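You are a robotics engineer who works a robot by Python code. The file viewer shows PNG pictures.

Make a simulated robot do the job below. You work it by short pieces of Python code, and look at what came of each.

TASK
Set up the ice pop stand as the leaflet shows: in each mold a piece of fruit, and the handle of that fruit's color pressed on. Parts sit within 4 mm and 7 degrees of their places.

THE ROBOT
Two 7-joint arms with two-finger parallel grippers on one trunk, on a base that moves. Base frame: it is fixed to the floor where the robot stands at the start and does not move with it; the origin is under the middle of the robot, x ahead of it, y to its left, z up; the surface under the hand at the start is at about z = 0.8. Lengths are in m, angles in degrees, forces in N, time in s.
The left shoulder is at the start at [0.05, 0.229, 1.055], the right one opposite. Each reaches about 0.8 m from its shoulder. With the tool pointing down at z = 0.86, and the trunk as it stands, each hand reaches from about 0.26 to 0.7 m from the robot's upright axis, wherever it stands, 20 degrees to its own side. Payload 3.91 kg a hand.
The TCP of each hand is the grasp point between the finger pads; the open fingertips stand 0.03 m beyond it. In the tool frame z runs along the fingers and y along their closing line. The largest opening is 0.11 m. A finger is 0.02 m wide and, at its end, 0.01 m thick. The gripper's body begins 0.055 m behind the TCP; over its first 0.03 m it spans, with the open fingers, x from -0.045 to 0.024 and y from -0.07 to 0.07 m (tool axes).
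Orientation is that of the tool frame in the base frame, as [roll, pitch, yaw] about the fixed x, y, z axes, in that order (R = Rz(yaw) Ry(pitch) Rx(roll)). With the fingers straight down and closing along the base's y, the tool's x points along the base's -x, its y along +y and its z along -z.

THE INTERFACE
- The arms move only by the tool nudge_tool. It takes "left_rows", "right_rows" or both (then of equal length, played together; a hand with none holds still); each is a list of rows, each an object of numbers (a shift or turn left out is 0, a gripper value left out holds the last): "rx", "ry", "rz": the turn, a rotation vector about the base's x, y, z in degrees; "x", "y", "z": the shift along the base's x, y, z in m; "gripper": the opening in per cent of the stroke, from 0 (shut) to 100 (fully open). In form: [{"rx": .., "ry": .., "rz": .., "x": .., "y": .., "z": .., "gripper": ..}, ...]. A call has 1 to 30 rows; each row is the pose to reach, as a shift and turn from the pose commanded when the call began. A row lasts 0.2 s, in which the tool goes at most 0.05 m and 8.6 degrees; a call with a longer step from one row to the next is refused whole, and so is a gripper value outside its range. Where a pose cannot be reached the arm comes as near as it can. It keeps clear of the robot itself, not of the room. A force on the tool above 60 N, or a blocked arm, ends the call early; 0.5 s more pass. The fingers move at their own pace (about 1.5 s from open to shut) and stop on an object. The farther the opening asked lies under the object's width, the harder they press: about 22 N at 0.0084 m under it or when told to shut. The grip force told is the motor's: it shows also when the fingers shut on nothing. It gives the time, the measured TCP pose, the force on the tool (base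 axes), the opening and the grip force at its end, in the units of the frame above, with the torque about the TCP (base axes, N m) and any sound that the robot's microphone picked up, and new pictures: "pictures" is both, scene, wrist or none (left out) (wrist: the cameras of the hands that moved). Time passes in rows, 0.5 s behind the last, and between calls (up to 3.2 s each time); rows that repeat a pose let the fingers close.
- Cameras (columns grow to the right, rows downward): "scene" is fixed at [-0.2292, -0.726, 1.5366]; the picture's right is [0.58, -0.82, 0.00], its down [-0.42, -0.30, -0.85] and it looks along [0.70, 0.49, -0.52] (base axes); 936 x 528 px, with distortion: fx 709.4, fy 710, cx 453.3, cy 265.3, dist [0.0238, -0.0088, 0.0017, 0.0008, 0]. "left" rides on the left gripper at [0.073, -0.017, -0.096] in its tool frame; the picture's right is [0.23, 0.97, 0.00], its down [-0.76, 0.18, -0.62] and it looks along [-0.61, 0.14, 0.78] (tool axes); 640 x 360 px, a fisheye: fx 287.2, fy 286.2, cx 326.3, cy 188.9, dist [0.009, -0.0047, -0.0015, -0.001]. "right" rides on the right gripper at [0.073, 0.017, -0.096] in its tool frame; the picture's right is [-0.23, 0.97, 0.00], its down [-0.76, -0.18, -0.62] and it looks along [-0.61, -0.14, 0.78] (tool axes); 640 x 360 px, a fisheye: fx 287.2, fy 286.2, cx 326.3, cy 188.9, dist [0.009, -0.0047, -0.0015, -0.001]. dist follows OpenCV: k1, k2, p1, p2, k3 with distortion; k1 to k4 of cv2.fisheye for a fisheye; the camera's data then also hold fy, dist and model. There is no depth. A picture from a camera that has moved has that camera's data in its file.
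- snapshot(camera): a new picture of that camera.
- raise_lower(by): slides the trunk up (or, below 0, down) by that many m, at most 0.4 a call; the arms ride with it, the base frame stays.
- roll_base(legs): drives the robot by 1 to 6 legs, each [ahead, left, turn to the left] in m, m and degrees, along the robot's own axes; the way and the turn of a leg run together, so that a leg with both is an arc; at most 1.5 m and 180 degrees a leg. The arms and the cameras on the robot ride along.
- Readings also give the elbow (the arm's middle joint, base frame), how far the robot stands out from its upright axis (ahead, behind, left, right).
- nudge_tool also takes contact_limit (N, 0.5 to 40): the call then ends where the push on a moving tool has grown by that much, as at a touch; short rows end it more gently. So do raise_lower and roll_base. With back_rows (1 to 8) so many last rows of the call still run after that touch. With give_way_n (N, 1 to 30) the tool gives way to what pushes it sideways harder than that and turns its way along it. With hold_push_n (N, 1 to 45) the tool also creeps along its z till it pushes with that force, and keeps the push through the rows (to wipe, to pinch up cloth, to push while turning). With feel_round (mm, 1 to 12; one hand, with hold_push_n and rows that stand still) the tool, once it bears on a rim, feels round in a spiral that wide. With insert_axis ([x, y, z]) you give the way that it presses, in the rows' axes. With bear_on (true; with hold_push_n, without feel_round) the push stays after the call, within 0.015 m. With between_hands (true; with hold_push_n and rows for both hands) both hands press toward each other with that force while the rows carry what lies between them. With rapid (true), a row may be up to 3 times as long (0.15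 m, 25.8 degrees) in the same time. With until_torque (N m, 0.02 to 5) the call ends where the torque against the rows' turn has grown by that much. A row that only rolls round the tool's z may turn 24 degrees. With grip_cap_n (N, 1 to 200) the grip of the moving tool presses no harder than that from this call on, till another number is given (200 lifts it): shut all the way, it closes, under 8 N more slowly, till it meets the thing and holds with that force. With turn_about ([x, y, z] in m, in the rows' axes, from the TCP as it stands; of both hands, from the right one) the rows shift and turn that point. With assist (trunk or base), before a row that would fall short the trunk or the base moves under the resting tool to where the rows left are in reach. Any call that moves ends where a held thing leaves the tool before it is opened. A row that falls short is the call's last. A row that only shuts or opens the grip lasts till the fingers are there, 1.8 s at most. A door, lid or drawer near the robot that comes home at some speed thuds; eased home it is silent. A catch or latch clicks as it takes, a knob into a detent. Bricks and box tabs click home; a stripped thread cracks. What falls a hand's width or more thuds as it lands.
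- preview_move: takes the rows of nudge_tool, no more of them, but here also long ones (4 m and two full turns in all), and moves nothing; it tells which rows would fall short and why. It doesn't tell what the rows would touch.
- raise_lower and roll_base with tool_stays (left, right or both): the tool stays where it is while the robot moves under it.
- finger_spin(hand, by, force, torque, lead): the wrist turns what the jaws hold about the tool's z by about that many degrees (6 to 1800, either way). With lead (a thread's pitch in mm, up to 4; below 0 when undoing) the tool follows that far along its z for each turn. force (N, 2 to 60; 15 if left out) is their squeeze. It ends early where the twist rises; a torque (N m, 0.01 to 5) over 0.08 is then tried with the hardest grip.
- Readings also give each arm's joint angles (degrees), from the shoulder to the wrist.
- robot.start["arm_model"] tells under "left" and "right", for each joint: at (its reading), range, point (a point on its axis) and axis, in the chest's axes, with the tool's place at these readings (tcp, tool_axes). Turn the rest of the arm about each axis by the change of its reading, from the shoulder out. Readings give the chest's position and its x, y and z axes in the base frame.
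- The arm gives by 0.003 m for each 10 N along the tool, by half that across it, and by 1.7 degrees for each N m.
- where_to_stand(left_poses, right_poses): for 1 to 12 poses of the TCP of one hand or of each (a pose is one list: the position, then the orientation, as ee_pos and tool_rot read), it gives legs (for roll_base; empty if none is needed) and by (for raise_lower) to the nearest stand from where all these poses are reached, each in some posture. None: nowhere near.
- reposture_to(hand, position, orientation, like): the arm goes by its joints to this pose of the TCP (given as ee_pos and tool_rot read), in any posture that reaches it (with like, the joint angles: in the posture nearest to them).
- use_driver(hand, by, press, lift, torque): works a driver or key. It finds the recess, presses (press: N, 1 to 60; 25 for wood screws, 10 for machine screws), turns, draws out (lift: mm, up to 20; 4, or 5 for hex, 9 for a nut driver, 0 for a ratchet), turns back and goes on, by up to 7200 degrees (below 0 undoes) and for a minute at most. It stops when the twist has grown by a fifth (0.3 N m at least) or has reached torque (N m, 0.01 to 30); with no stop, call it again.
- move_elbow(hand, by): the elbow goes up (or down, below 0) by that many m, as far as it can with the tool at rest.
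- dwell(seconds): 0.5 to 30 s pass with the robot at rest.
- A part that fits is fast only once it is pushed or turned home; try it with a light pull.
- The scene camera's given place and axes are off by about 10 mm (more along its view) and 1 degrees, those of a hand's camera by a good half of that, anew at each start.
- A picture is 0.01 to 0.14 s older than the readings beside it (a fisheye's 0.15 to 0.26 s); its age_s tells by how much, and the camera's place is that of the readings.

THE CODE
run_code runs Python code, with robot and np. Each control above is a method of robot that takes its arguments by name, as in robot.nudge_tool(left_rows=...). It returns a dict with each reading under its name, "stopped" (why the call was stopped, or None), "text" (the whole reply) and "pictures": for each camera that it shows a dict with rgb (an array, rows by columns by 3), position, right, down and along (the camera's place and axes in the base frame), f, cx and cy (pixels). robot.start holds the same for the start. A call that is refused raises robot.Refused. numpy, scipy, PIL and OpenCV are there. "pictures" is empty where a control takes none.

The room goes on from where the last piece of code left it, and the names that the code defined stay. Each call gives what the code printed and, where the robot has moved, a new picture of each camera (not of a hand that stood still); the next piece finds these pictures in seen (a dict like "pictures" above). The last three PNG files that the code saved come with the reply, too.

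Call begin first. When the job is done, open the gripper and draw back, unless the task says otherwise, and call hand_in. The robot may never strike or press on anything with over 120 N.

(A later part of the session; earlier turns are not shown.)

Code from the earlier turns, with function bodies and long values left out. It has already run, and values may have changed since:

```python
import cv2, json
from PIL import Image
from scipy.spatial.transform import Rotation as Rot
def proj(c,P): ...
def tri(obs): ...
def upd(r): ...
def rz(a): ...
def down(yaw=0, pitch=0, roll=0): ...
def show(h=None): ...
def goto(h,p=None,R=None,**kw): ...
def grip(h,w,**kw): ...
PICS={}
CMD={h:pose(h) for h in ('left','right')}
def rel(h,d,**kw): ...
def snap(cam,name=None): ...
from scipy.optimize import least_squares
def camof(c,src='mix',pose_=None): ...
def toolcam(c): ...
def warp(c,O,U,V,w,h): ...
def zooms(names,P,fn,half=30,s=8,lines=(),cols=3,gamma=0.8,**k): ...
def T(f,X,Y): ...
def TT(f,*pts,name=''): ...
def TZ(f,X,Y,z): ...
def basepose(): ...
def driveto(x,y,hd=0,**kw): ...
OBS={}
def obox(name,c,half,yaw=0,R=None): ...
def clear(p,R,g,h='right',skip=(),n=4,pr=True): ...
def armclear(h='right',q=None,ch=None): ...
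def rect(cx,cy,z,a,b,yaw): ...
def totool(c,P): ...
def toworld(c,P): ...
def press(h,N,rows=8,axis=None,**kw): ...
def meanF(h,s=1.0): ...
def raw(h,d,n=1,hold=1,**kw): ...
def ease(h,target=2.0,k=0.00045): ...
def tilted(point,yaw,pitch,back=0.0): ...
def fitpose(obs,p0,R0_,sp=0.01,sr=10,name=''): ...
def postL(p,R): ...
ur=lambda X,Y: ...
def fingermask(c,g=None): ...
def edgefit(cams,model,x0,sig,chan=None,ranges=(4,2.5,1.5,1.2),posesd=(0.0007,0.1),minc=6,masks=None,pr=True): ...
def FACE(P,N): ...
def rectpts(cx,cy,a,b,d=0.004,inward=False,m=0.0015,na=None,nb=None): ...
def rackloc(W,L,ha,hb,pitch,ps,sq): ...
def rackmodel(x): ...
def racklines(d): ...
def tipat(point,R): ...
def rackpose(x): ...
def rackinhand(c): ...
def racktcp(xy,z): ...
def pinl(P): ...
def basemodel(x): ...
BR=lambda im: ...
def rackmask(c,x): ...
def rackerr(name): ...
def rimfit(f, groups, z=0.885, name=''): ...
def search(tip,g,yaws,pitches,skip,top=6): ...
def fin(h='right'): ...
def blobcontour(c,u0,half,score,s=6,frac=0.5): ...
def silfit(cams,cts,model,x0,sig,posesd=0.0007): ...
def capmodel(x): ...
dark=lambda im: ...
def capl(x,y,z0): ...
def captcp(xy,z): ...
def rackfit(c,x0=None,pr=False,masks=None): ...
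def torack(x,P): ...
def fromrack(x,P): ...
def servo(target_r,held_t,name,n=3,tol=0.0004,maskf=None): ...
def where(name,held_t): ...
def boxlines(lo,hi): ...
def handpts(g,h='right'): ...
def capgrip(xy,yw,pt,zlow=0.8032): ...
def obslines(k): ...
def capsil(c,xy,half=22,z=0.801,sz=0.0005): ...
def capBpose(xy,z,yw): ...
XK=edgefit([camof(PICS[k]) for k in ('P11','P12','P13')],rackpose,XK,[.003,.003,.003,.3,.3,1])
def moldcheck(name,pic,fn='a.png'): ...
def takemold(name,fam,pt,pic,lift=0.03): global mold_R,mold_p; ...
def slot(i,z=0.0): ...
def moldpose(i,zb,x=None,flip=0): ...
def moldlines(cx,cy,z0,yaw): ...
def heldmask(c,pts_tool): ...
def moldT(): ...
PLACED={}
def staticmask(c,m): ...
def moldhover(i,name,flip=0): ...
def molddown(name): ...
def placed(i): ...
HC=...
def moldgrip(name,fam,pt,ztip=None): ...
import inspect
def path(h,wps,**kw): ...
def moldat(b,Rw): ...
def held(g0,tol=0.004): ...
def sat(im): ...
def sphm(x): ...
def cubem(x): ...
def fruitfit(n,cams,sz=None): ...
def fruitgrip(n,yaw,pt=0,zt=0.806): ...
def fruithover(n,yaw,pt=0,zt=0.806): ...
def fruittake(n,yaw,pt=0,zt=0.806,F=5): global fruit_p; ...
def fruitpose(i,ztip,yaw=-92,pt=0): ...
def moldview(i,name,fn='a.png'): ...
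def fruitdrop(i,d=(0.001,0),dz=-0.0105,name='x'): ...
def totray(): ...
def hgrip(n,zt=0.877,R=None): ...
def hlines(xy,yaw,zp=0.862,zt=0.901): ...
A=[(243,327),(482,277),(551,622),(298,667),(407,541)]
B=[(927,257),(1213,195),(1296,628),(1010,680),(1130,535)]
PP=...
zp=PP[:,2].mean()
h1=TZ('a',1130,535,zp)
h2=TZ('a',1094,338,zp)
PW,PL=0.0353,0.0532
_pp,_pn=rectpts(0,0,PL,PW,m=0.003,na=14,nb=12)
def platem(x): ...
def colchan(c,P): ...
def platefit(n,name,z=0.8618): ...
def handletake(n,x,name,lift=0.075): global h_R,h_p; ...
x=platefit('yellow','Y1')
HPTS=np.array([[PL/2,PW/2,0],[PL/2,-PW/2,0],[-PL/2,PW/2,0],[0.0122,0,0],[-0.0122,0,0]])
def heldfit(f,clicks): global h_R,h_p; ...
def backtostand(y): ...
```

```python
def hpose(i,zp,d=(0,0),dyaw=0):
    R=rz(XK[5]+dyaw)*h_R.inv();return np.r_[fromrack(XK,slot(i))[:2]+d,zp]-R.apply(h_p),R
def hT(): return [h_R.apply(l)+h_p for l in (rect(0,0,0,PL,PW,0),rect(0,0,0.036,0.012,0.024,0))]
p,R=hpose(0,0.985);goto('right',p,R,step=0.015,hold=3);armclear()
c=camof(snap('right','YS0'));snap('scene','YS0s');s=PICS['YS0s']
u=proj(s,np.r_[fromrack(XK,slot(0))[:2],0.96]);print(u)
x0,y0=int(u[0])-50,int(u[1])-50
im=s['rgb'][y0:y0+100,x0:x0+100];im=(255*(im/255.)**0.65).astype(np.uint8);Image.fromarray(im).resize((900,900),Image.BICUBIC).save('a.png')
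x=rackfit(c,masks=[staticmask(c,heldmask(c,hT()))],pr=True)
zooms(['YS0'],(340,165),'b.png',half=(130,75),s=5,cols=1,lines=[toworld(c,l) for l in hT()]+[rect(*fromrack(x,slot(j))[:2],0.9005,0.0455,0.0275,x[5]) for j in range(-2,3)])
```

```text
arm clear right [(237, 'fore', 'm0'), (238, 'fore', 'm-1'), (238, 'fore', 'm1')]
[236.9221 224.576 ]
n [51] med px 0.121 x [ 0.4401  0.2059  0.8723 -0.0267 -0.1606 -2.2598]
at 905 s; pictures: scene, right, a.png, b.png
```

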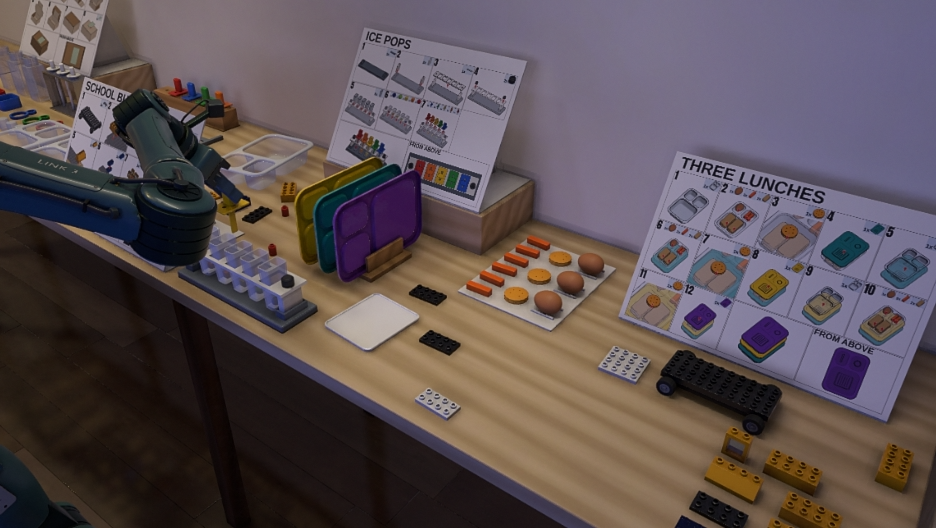

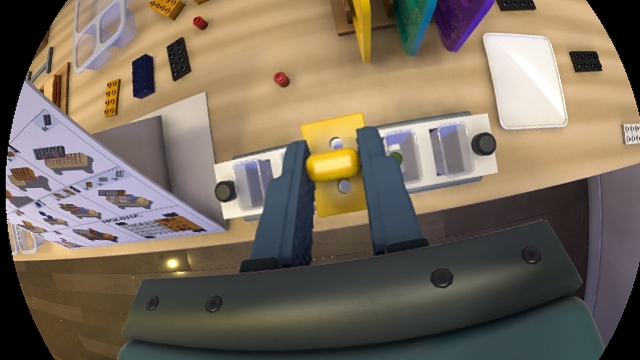

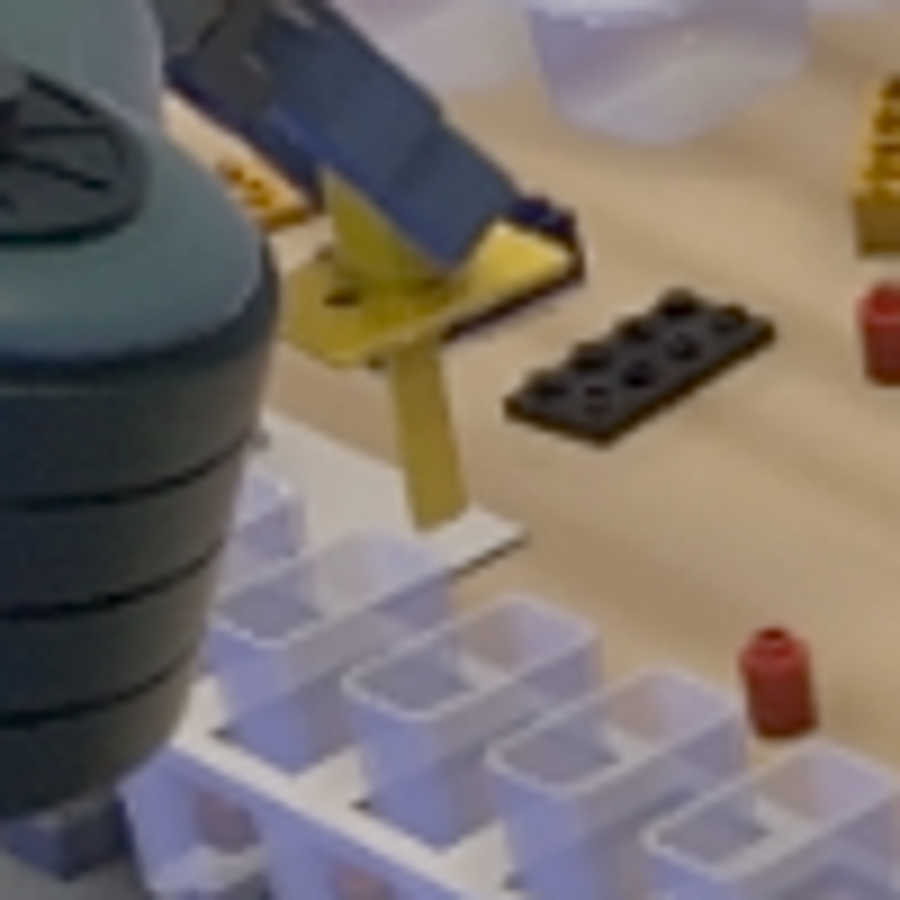

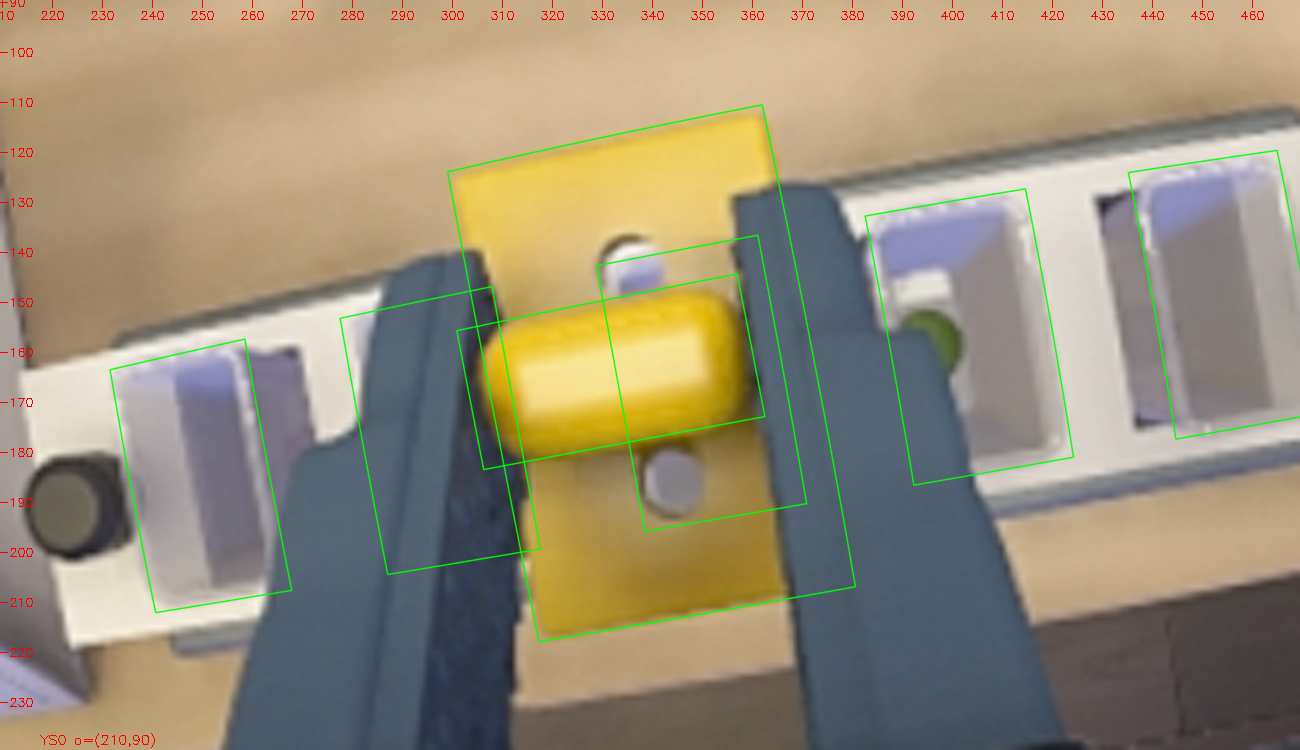

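```python
ims=[];XV={}
for i,nm in ((2,'redv'),(1,'orv'),(0,'yelv'),(-1,'grv'),(-2,'blv')):
    c=camof(PICS[nm]);x=rackfit(c,masks=[staticmask(c,fingermask(c))],pr=True);XV[i]=x
    Rr=rz(x[5]);res=0.0001;o=np.r_[fromrack(x,slot(i))[:2],x[2]+0.0289]+Rr.apply([0.03,0.019,0])
    im,m,uv=warp(c,o,Rr.apply([0,-res,0]),Rr.apply([-res,0,0]),380,600)
    im=np.clip((im.astype(float)-90)*2.0,0,255).astype(np.uint8).copy()
    for k in range(-30,31):
        cv2.line(im,(186,300+k*10),(194 if k%5 else 200,300+k*10),(255,0,0),1)
    for k in range(-19,20): cv2.line(im,(190+k*10,296),(190+k*10,304 if k%5 else 310),(255,0,0),1)
    for sx in(-1,1):
        for sy in(-1,1): cv2.drawMarker(im,(int(190+sx*137.5),int(300+sy*227.5)),(0,255,0),cv2.MARKER_CROSS,30,1)
    ims.append(im)
Image.fromarray(np.hstack(ims)).save('a.png')
```

```text
n [35] med px 0.191 x [ 0.4402  0.206   0.873  -0.0276 -0.1604 -2.287 ]
n [48] med px 0.094 x [ 0.4405  0.2054  0.8723 -0.0275 -0.1606 -2.3078]
n [41] med px 0.113 x [ 0.4403  0.2062  0.8722 -0.0283 -0.1606 -2.3214]
n [44] med px 0.138 x [ 0.4401  0.2059  0.8718 -0.0278 -0.1605 -2.3   ]
n [56] med px 0.104 x [ 0.4403  0.2048  0.8724 -0.0245 -0.1601 -2.332 ]
at 905 s; pictures: a.png
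```

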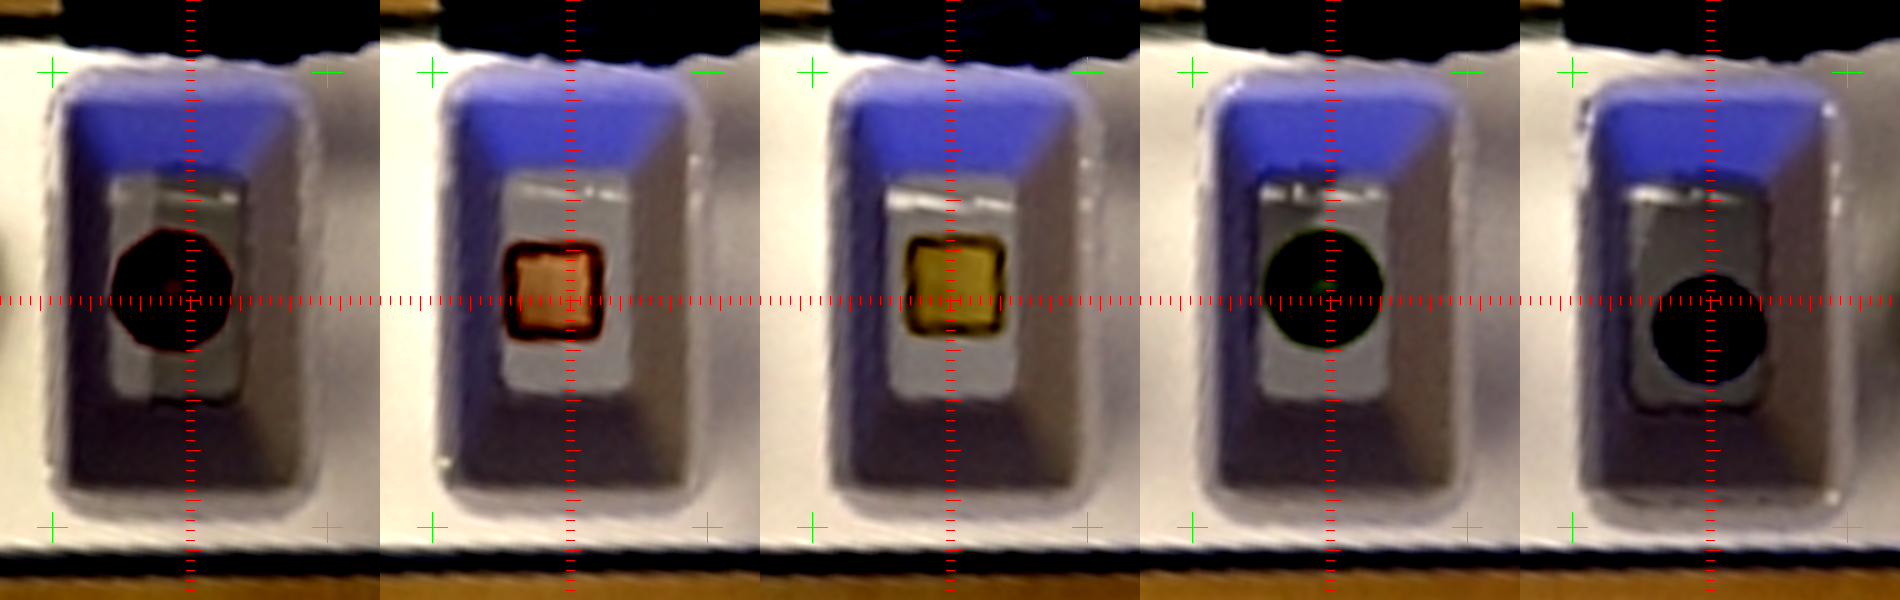

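```python
MOFF={2:(0.0006,0.00065),1:(0.001,-0.0005),0:(0.0006,-0.0016),-1:(0.00035,-0.0006),-2:(-0.00065,-0.0005)}
XK[5]=-2.28
def hmask(c): return staticmask(c,heldmask(c,hT()))
def hservo(i,zp,name,n=2):
    t=slot(i,zp-0.8716);t=np.array(t)+np.r_[MOFF[i],0]
    for k in range(n+1):
        c=camof(snap('right',name));x=rackfit(c,masks=[hmask(c)],pr=True)
        d=fromrack(x,t)-toworld(c,h_p);e=(rz(x[5]).inv()*c['R']*h_R).as_euler('xyz',degrees=True)
        print('need mm',(d*1000).round(2),'plate rpy',e.round(2))
        if k==n or (np.abs(d[:2]).max()<0.0004 and abs(d[2])<0.0015 and abs(e[2])<0.5): break
        p,R=CMD['right'];R2=rz(-e[2]*0.8)*R
        goto('right',p+d+R.apply(h_p)-R2.apply(h_p),R2,step=0.006,hold=3)
    return c,x
p,R=hpose(0,0.966,d=MOFF[0]);goto('right',p,R,step=0.01,hold=3)
hservo(0,0.966,'YS1',n=1)
r=rel('right',(0,0,-0.044),step=0.005,contact_limit=2.5,hold=2)
c,x=hservo(0,0.922,'YS2')
def scenezoom(P,fn,half=50,s=9):
    snap('scene','_s');sc=PICS['_s'];u=proj(sc,np.array(P));x0,y0=int(u[0])-half,int(u[1])-half
    im=sc['rgb'][y0:y0+2*half,x0:x0+2*half];im=(255*(im/255.)**0.65).astype(np.uint8);Image.fromarray(im).resize((2*half*s,2*half*s),Image.BICUBIC).save(fn)
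scenezoom(np.r_[fromrack(XK,slot(0))[:2],0.93],'a.png')
zooms(['YS2'],(340,165),'b.png',half=(130,75),s=5,cols=1,lines=[toworld(c,l) for l in hT()]+[rect(*fromrack(x,slot(j)+np.r_[MOFF[j],0])[:2],x[2]+0.0289,0.0455,0.0275,x[5]) for j in range(-2,3)])
```

```text
n [55] med px 0.106 x [ 0.4405  0.2064  0.8715 -0.0253 -0.1591 -2.3565]
need mm [-1.49 -1.94  0.99] plate rpy [0.23 0.12 0.1 ]
n [50] med px 0.099 x [ 0.4402  0.2056  0.8721 -0.0294 -0.1609 -2.3755]
need mm [-0.02  0.55 -0.48] plate rpy [ 0.15 -0.12  0.12]
n [62] med px 0.097 x [ 0.4412  0.2063  0.8719 -0.0243 -0.1607 -2.268 ]
need mm [1.29 1.04 0.6 ] plate rpy [0.23 0.01 0.1 ]
n [45] med px 0.105 x [ 0.4401  0.2056  0.8718 -0.0286 -0.16   -2.3229]
need mm [-0.33 -0.06 -1.39] plate rpy [ 0.14 -0.07  0.1 ]
at 911 s; pictures: scene, right, a.png, b.png
```

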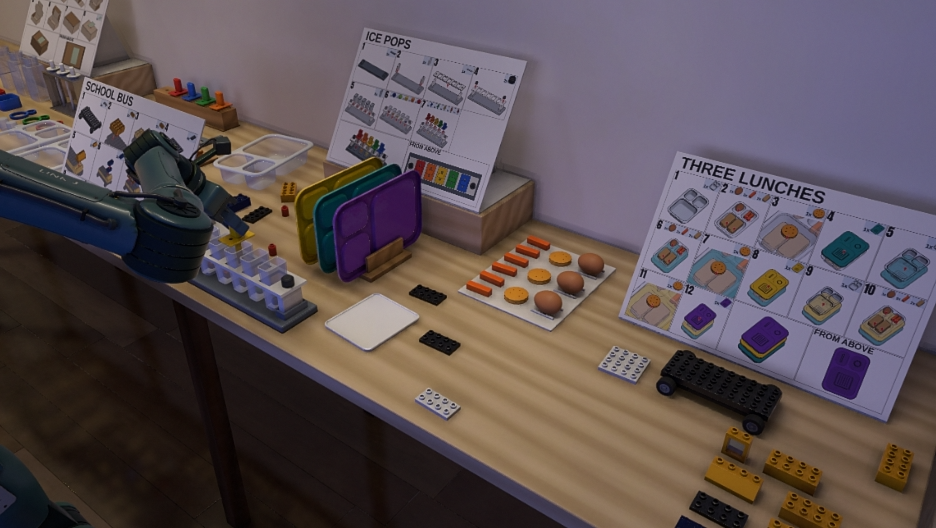

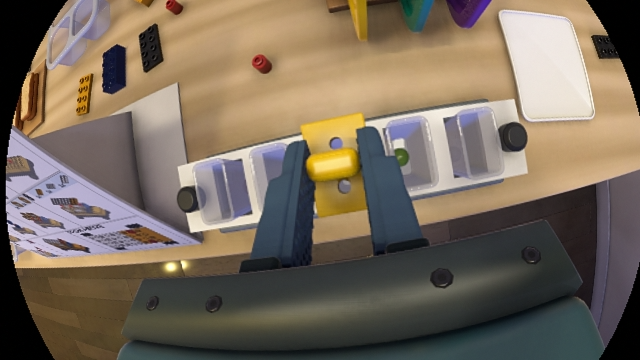

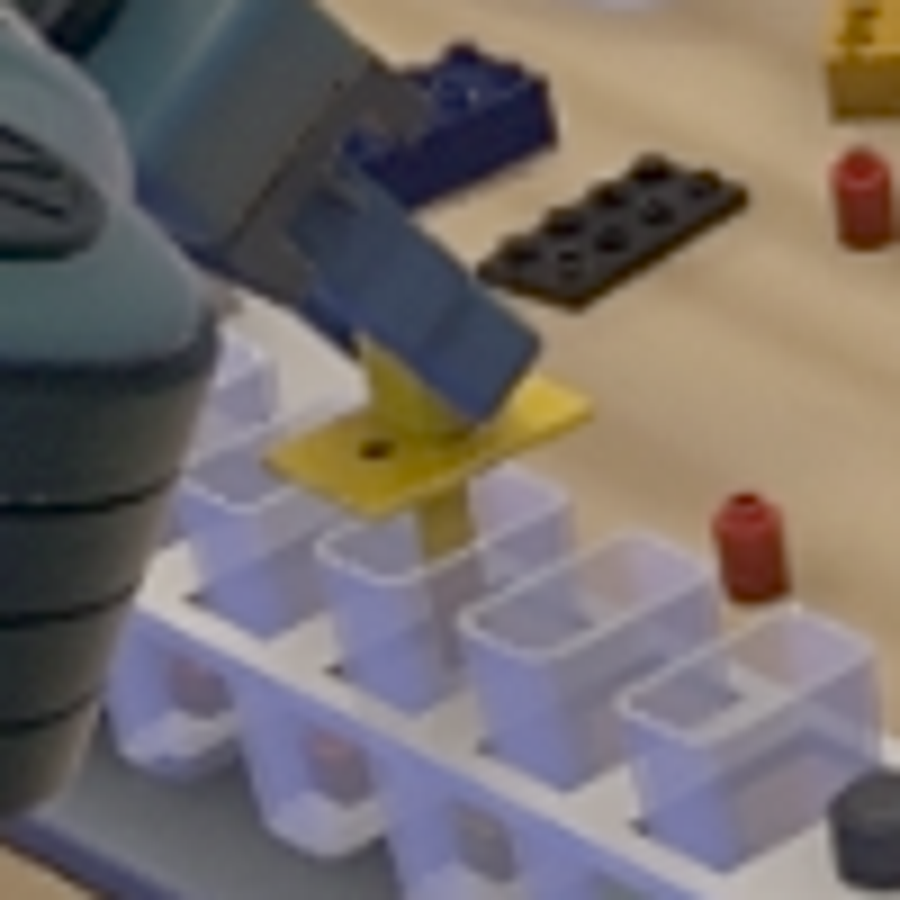

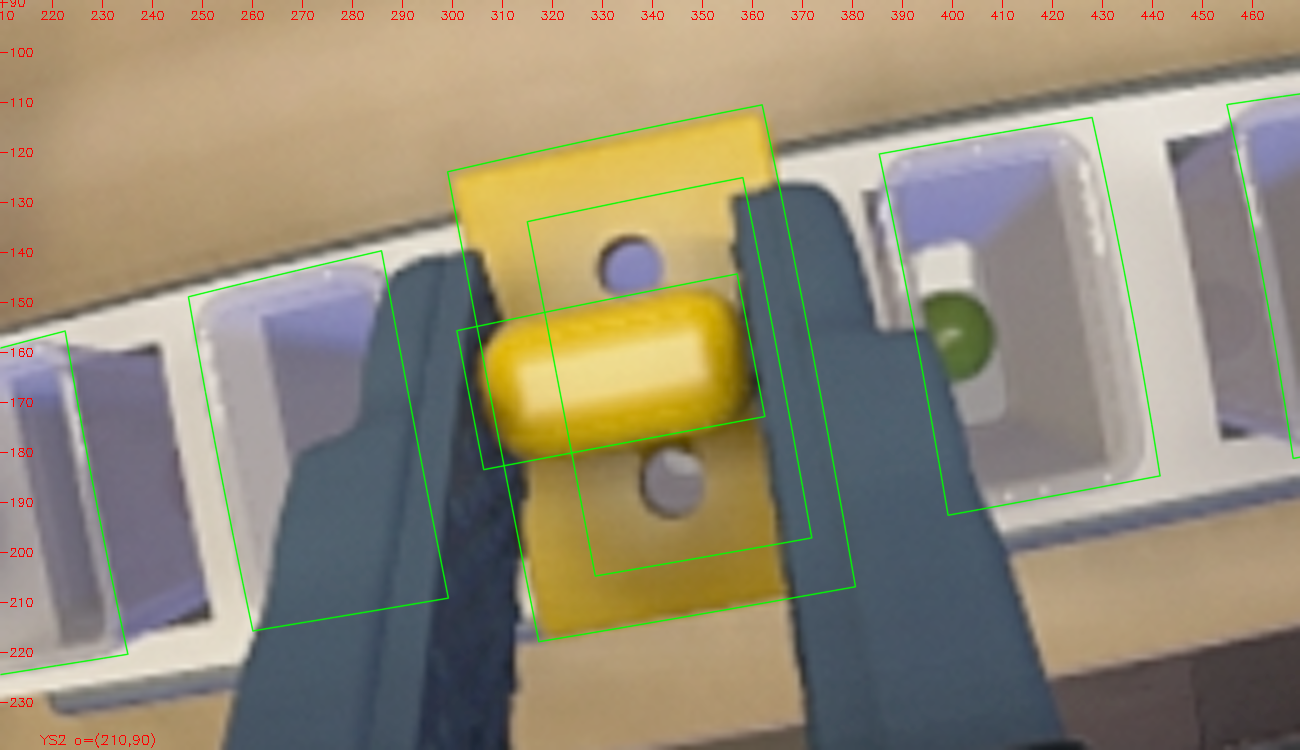

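```python
def hwhere(i,name):
    c=camof(snap('right',name));x=rackfit(c,masks=[hmask(c)]);q=torack(x,toworld(c,h_p))-np.array(slot(i))-np.r_[MOFF[i],0.0289]
    print('plate top rel. to rim centre mm',(q*1000).round(2));return c,x,q
r=rel('right',(-0.0002,0,-0.025),step=0.001,contact_limit=3)
c,x,q=hwhere(0,'YS3');scenezoom(np.r_[fromrack(XK,slot(0))[:2],0.93],'a.png')
```

```text
right pos [0.4316 0.2049 0.941 ] rot [-179.8, -35.3, -2.3] F [0.1, 0.2, 0.8] T [0.0, -0.06, 0.01] gap 0.0233 gf 22.0 q [48.0, 50.5, -71.2, 114.8, -152.1, 72.8, 69.7] el [0.1625, -0.0455, 1.1215]
  t 915.3 stopped: stopped in row 21 (right hand): the force on the tool changed by as much as was asked; the commanded pose now lies on the row's line, as far along as the tool got ["right joints allow a turn about the tool's z of: [130.0, -290.0]", 'heard: snap', 'stops so far: 2', "stopped in row 21 (right hand): the force on the tool changed by as much as was asked; the commanded pose now lies on the row's line, as far along as the tool got"]
  err mm [ 0.3 -0.3 -7.6] deg 0.41
plate top rel. to rim centre mm [-0.33  0.31  5.53]
at 915 s; pictures: scene, right, a.png
```

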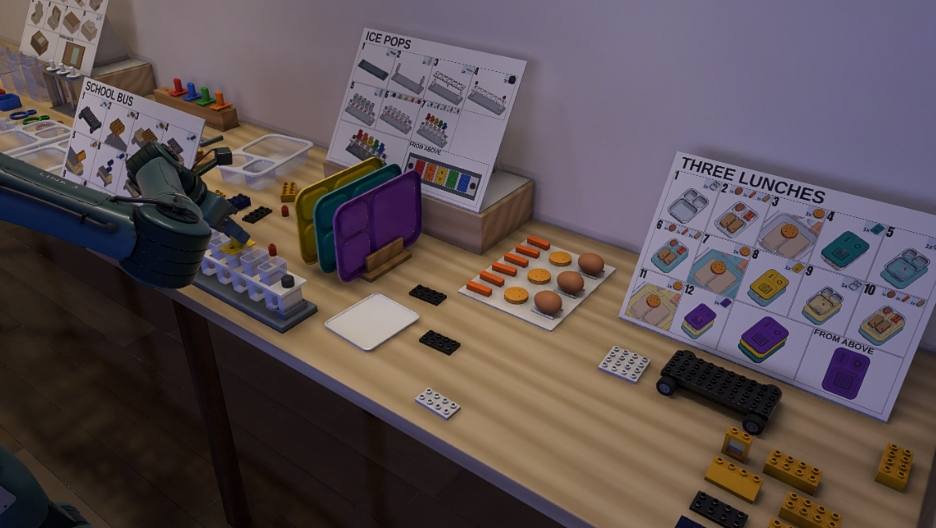

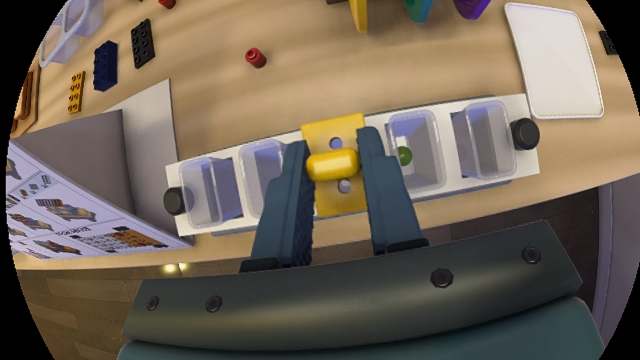

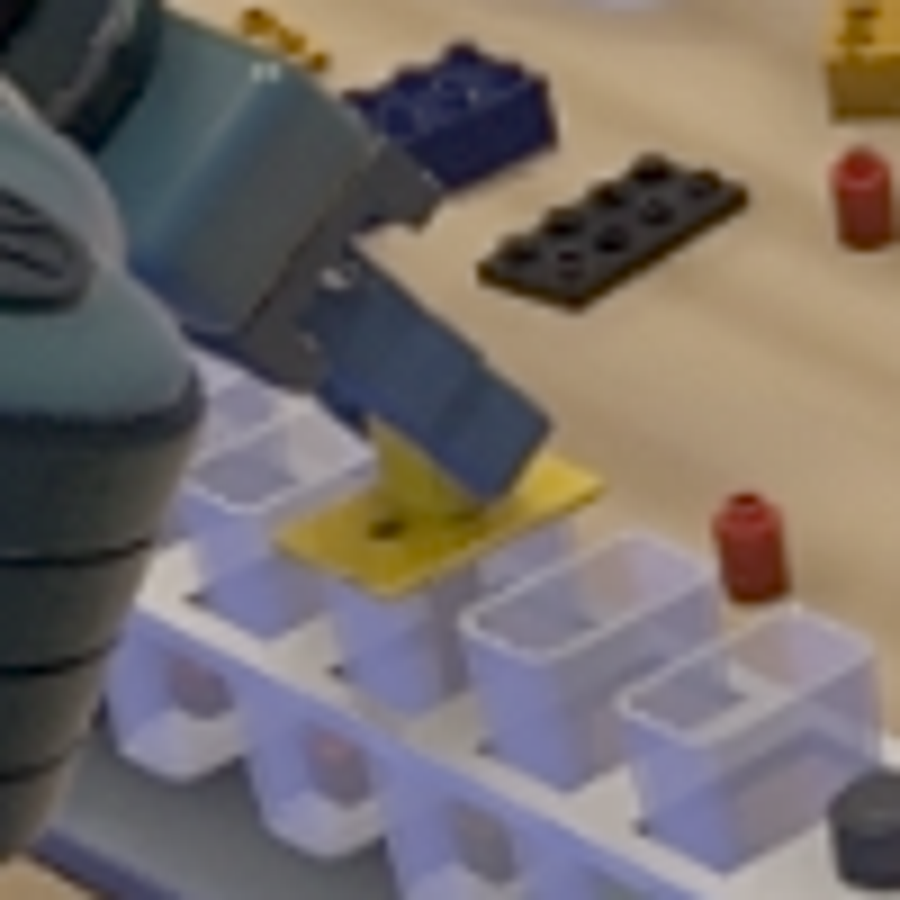

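```python
r=rel('right',(0,0,-0.008),step=0.0007,contact_limit=9);meanF('right',0.6)
c,x,q=hwhere(0,'YS4')
ease('right');meanF('right',0.6)
c,x,q=hwhere(0,'YS5')
zooms(['YS3','YS4','YS5'],(340,165),'b.png',half=(60,65),s=4,cols=3)
```

```text
right pos [0.4316 0.2052 0.941 ] rot [179.9, -35.1, -2.4] F [-1.1, -0.8, 1.2] T [-0.01, 0.02, -0.01] gap 0.0233 gf 21.8 q [47.9, 50.4, -71.2, 114.8, -152.3, 73.0, 69.8] el [0.1628, -0.0465, 1.1227]
  t 917.7 stopped: stopped in row 9 (right hand): the force on the tool changed by as much as was asked; the commanded pose now lies on the row's line, as far along as the tool got ["right joints allow a turn about the tool's z of: [130.0, -290.0]", 'stops so far: 2', "stopped in row 9 (right hand): the force on the tool changed by as much as was asked; the commanded pose now lies on the row's line, as far along as the tool got"]
  err mm [ 0.  -0.3 -8. ] deg 0.42
meanF [-0.45 -0.02  0.92] pos [0.4316, 0.2052, 0.941]
plate top rel. to rim centre mm [-0.26  0.59  5.53]
eased [0.2, 1.1, 1.2] [0.4316, 0.2052, 0.941]
meanF [ 0.31 -0.39  0.47] pos [0.4317, 0.2052, 0.941]
plate top rel. to rim centre mm [-0.24  0.6   5.52]
at 919 s; pictures: scene, b.png
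```

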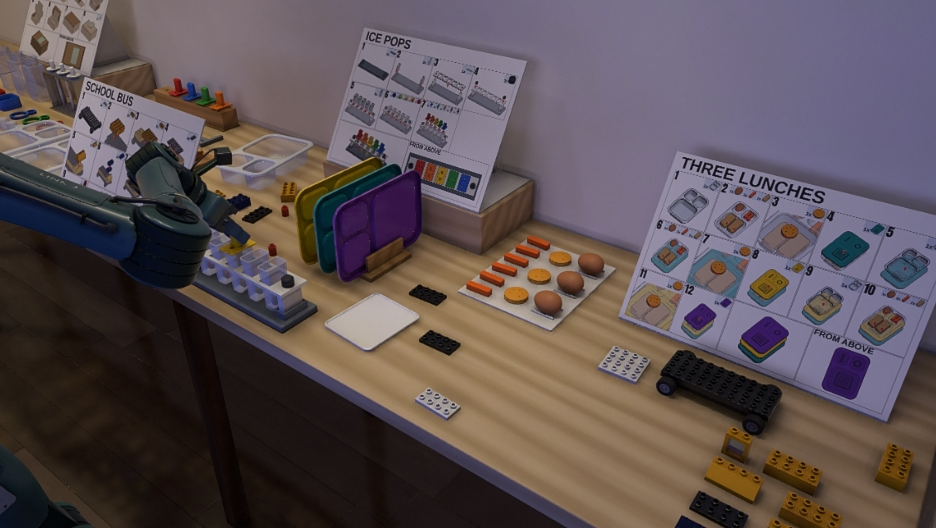

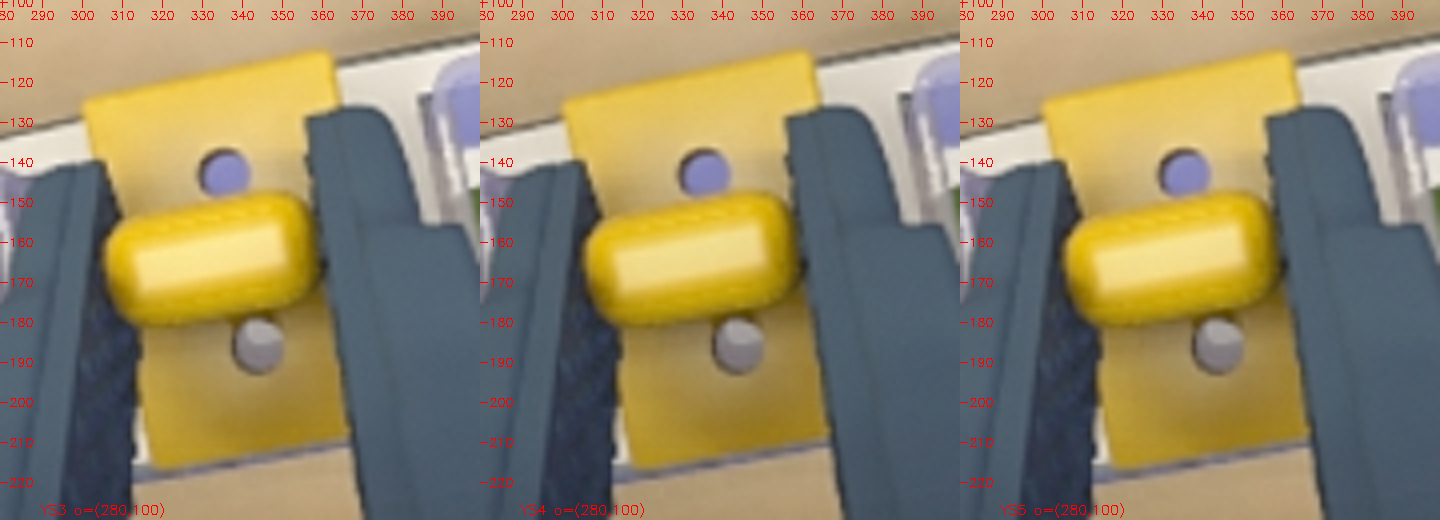

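```python
def hrelease(i,n):
    grip('right',0.033);rel('right',(-0.004,0,0.045),step=0.008,hold=1)
    xy=fromrack(XK,np.array(slot(i))+np.r_[MOFF[i],0])[:2]
    PLACED['h%d'%i]=np.vstack([rect(*xy,0.906,PL,PW,XK[5]),rect(*xy,0.942,0.012,0.024,XK[5]),rect(*xy,0.8716,0.043,0.026,XK[5])])
    obox('hp%d'%i,(*xy,0.904),(PL/2,PW/2,0.002),XK[5]);obox('ht%d'%i,(*xy,0.924),(0.006,0.012,0.018),XK[5])
    rel('right',(0,0,0.02),grip=60,hold=4);snap('right',n+'done')
def toblock(y):
    b=basepose();goto('right',np.r_[b[:2],0]+[0.48,-0.2,1.13],down(-181,-35),step=0.025)
    driveto(-0.06,y,0.9);driveto(0.04,y,30);driveto(0.15,y,30);armclear()
def hhover(n):
    p,R=hgrip(n)
    path('right',[([0.78,p[1]+0.01,1.10],R),(p+[0,0,0.10],R)],grip=55);armclear()
    goto('right',p+[0,0,0.05],R,hold=3,step=0.02);armclear();snap('right',n+'H')
    zooms([n+'H'],np.r_[HC[n],0.87],'a.png',half=(55,55),s=7,cols=1,lines=hlines(HC[n],-2.1,0.862,0.898))
hrelease(0,'yel');Image.fromarray(PICS['yeldone']['rgb']).save('b.png')
for n in HC: HC[n]=HC[n]+([-0.002,-0.0015] if n!='yellow' else 0)
toblock(1.26);hhover('red')
```

```text
right pos [0.4319 0.2042 0.9403] rot [179.9, -35.1, -2.4] F [-0.8, 0.1, 0.5] T [-0.01, 0.03, -0.03] gap 0.0333 gf 0.0 q [47.8, 50.4, -71.2, 114.6, -152.4, 72.8, 69.7] el [0.1628, -0.0465, 1.1227]
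  t 919.6 stopped: None ["right joints allow a turn about the tool's z of: [130.0, -290.0]", 'stops so far: 2']
base [-0.0531  1.2706  0.5   ] out [0.5, 0.295, 0.691, 0.531] chest [-0.0536, 1.2675, 1.2554] stopped None ['stops so far: 2']
base [ 0.0427  1.26   30.    ] out [0.5, 0.295, 0.691, 0.531] chest [0.0404, 1.2578, 1.2565] stopped None ['stops so far: 2']
base [ 0.1471  1.2531 30.    ] out [0.501, 0.295, 0.69, 0.532] chest [0.1462, 1.2575, 1.2558] stopped None ['stops so far: 2']
arm clear right [(150, 'upper', 'bus'), (155, 'fore', 'bus'), (247, 'upper', 'busback')]
arm clear right [(124, 'fore', 'wall'), (146, 'upper', 'bus'), (151, 'fore', 'bus')]
arm clear right [(124, 'fore', 'wall'), (150, 'upper', 'bus'), (155, 'fore', 'bus')]
at 941 s; pictures: scene, right, left, b.png, a.png
```

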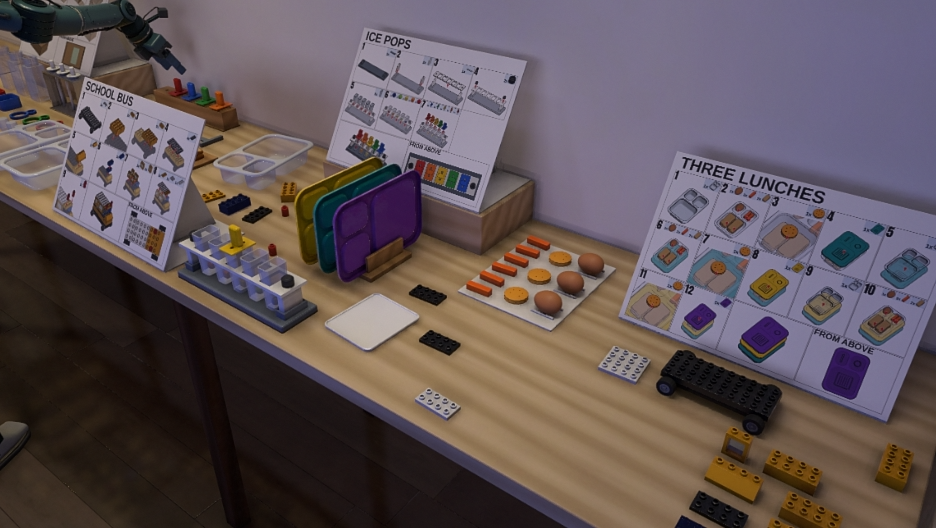

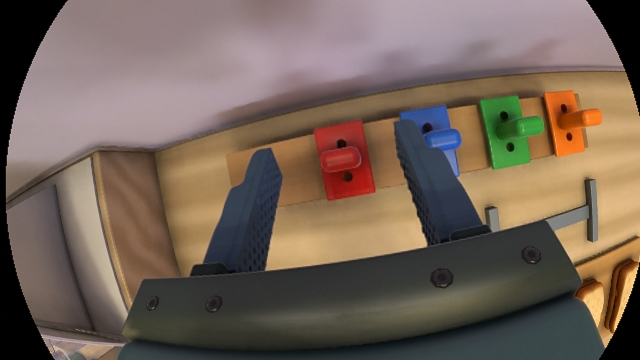

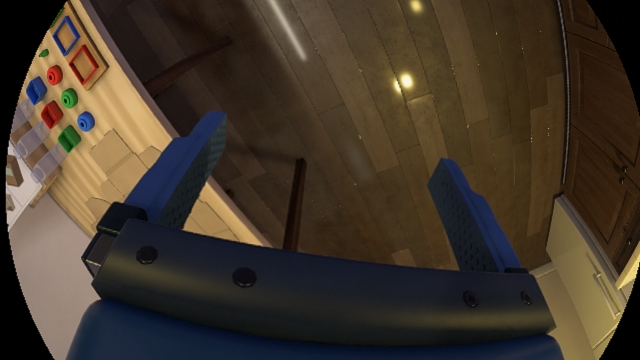

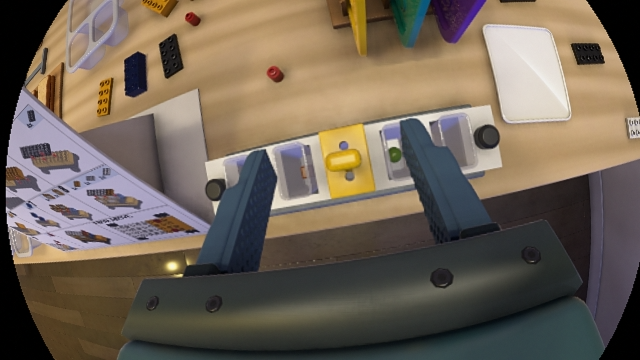

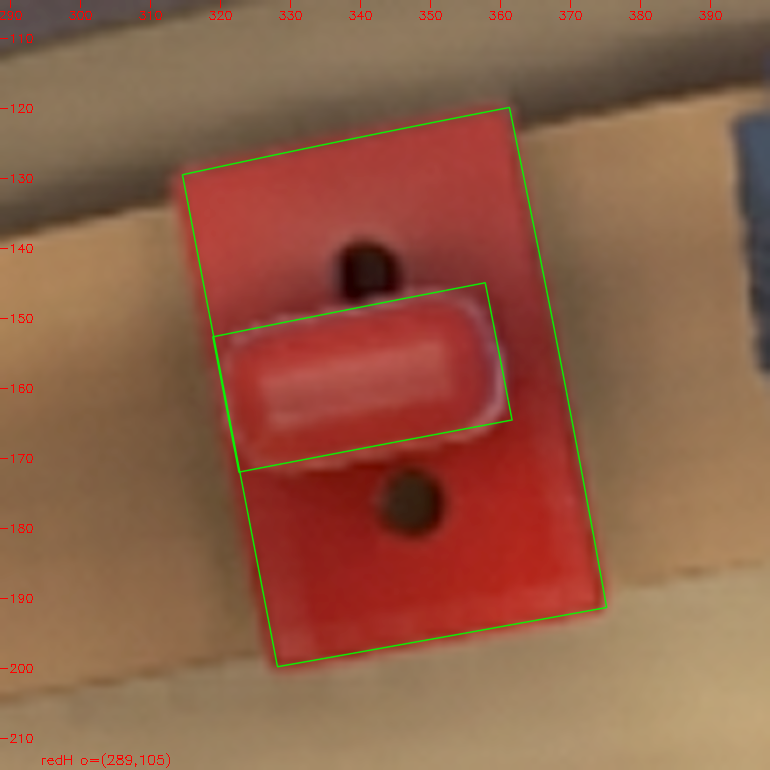

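```python
def holefit(far,near,z=0.862):
    a=TZ('a',*far,z);b=TZ('a',*near,z);d=a-b;x=np.r_[(a+b)/2,np.degrees(np.arctan2(d[1],d[0]))];print(x,np.linalg.norm(d));x[3]=0.5*x[3]+0.5*-2.1;return x
x=holefit((367,272),(412,502))
handletake('red',x,'redH')
```

```text
[ 0.98    1.0993  0.862  -2.0015] 0.024435452714757486
move [  2.3   0.9 -52. ]
right pos [0.9705 1.1001 0.8978] rot [179.8, -35.0, -2.0] F [-0.1, 0.2, 0.2] T [-0.01, 0.0, -0.03] gap 0.0233 gf 22.2 q [57.4, 40.8, -57.2, 34.4, -129.6, 44.0, 30.6] el [0.585, 1.026, 1.1377]
  t 944.7 stopped: None ["right joints allow a turn about the tool's z of: [150.0, -210.0]", 'stops so far: 2']
right pos [0.9705 1.1001 0.8978] rot [179.9, -35.0, -2.0] F [1.0, -0.8, -0.4] T [0.0, 0.01, 0.02] gap 0.0233 gf 22.1 q [57.4, 40.8, -57.2, 34.4, -129.6, 44.0, 30.6] el [0.585, 1.026, 1.1377]
  t 945.2 stopped: None ['stops so far: 2']
plate in tool [-0.0128  0.0009  0.035 ]
right pos [0.97   1.1007 0.9741] rot [179.9, -35.0, -2.0] F [0.7, 0.8, 0.4] T [0.01, -0.01, 0.01] gap 0.0233 gf 21.9 q [61.0, 48.2, -56.9, 48.7, -130.3, 55.1, 34.6] el [0.5849, 0.9924, 1.1648]
  t 948.6 stopped: None ["right joints allow a turn about the tool's z of: [150.0, -210.0]", 'stops so far: 2']
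at 949 s; pictures: scene, right, b.png
```

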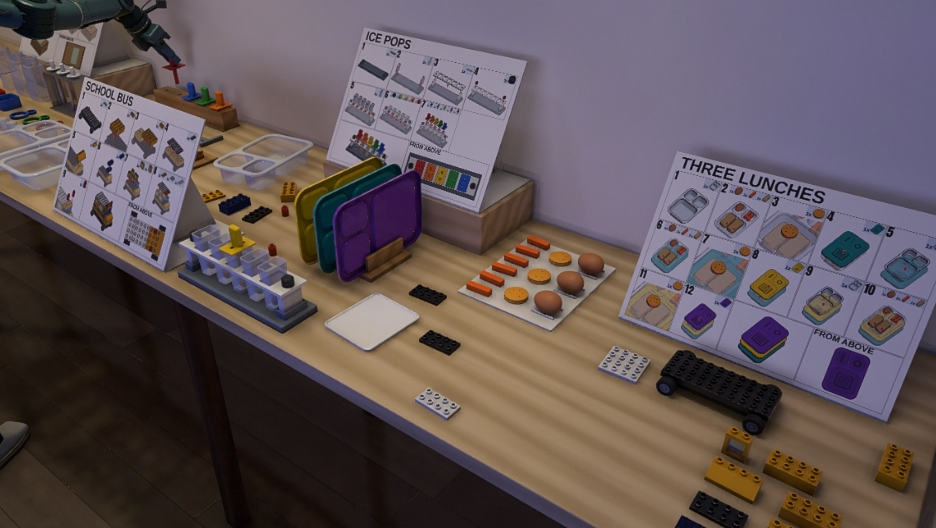

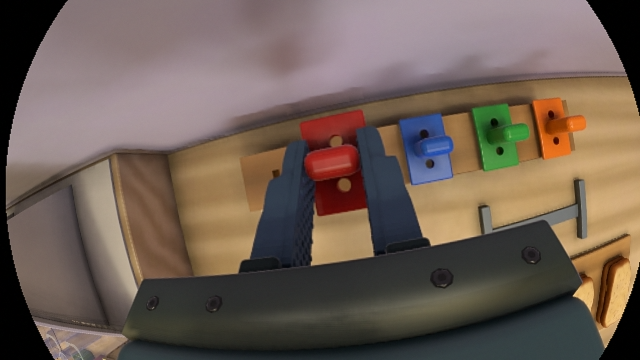

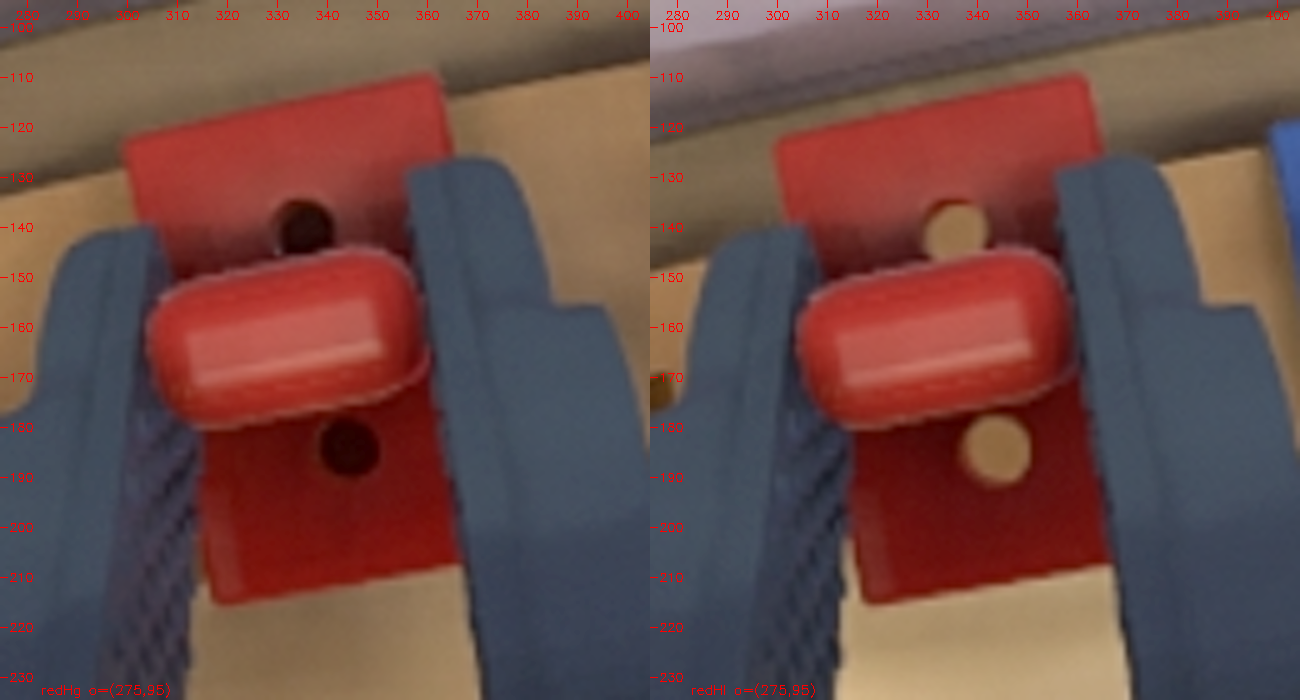

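```python
heldfit('b',[(773,140),(1087,71),(863,607),(954,230),(997,450)])
backtostand(0.49)
def happroach(i,n):
    p,R=hpose(i,0.906,d=MOFF[i]);clear(p,R,0.034,skip=('m%d'%i,))
    p,R=hpose(i,1.01,d=MOFF[i]);goto('right',p,R,step=0.015);armclear()
    p,R=hpose(i,0.968,d=MOFF[i]);goto('right',p,R,step=0.01,hold=3)
    hservo(i,0.968,n+'S1',n=1)
    r=rel('right',(0,0,-0.048),step=0.005,contact_limit=2.5,hold=2)
    if r['stopped']: raise RuntimeError('touched')
    c,x=hservo(i,0.920,n+'S2')
    scenezoom(np.r_[fromrack(XK,slot(i))[:2],0.93],'a.png')
    zooms([n+'S2'],(340,165),'b.png',half=(130,75),s=5,cols=1,lines=[toworld(c,l) for l in hT()]+[rect(*fromrack(x,slot(j)+np.r_[MOFF[j],0])[:2],x[2]+0.0289,0.0455,0.0275,x[5]) for j in range(-2,3)])
happroach(2,'red')
```

```text
res px [ 0.1 -0.3 -0.1  0.1  0.3 -0.1 -0.1  0.2 -0.1  0.1] d [ 0.63 -0.28 -0.34  0.    0.06  0.06] h_p [-0.0121  0.0006  0.0347]
arm clear right [(158, 'upper', 'bus'), (163, 'fore', 'bus'), (254, 'upper', 'busback')]
base [ 0.0419  1.2608 30.    ] out [0.503, 0.295, 0.691, 0.525] chest [0.0383, 1.2567, 1.2553] stopped None ['stops so far: 2']
base [0.0383 1.2467 0.3   ] out [0.503, 0.295, 0.691, 0.525] chest [0.0363, 1.2495, 1.2552] stopped None ['stops so far: 2']
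base [-0.0616  1.2579  0.6   ] out [0.503, 0.295, 0.691, 0.525] chest [-0.0639, 1.2554, 1.2568] stopped None ['stops so far: 2']
gap 0.0233
base [-0.0633  0.4779  0.7   ] out [0.504, 0.295, 0.69, 0.526] chest [-0.0616, 0.4765, 1.2547] stopped None ['stops so far: 2']
gap 0.0233
right pos [0.4172 0.2804 1.1284] rot [-179.9, -34.9, -1.6] F [-0.2, -0.3, -1.8] T [0.0, 0.0, 0.03] gap 0.0233 gf 21.6 q [67.5, 50.2, -57.9, 124.0, -127.1, 95.9, 63.6] el [0.1923, 0.0236, 1.1843]
  t 968.0 stopped: None ['stops so far: 2']
clear mm [(12, 'finger', 'm1'), (25, 'finger', 'postL'), (40, 'finger', 'rack'), (49, 'finger', 'hp0')]
arm clear right [(207, 'fore', 'bus'), (229, 'fore', 'ht0'), (247, 'fore', 'busback')]
n [37] med px 0.102 x [ 0.4407  0.206   0.8723 -0.0291 -0.1601 -2.3424]
need mm [-1.42  0.49 -0.07] plate rpy [0.19 0.34 0.34]
n [38] med px 0.099 x [ 0.4407  0.2065  0.8721 -0.0273 -0.1601 -2.2555]
need mm [-0.85  0.19  0.22] plate rpy [-0.21 -0.02 -0.17]
n [30] med px 0.101 x [ 0.4408  0.2062  0.8712 -0.0269 -0.1606 -2.2763]
need mm [-0.17  1.04 -0.26] plate rpy [-0.2  -0.02 -0.18]
n [31] med px 0.099 x [ 0.4404  0.2062  0.8712 -0.0293 -0.1604 -2.217 ]
need mm [ 0.43 -0.14  0.21] plate rpy [-0.23 -0.06 -0.2 ]
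n [32] med px 0.096 x [ 0.4409  0.2068  0.8708 -0.0263 -0.1608 -2.2304]
need mm [-0.34 -0.66 -0.07] plate rpy [-0.18 -0.05 -0.15]
at 977 s; pictures: scene, right, left, a.png, b.png
```

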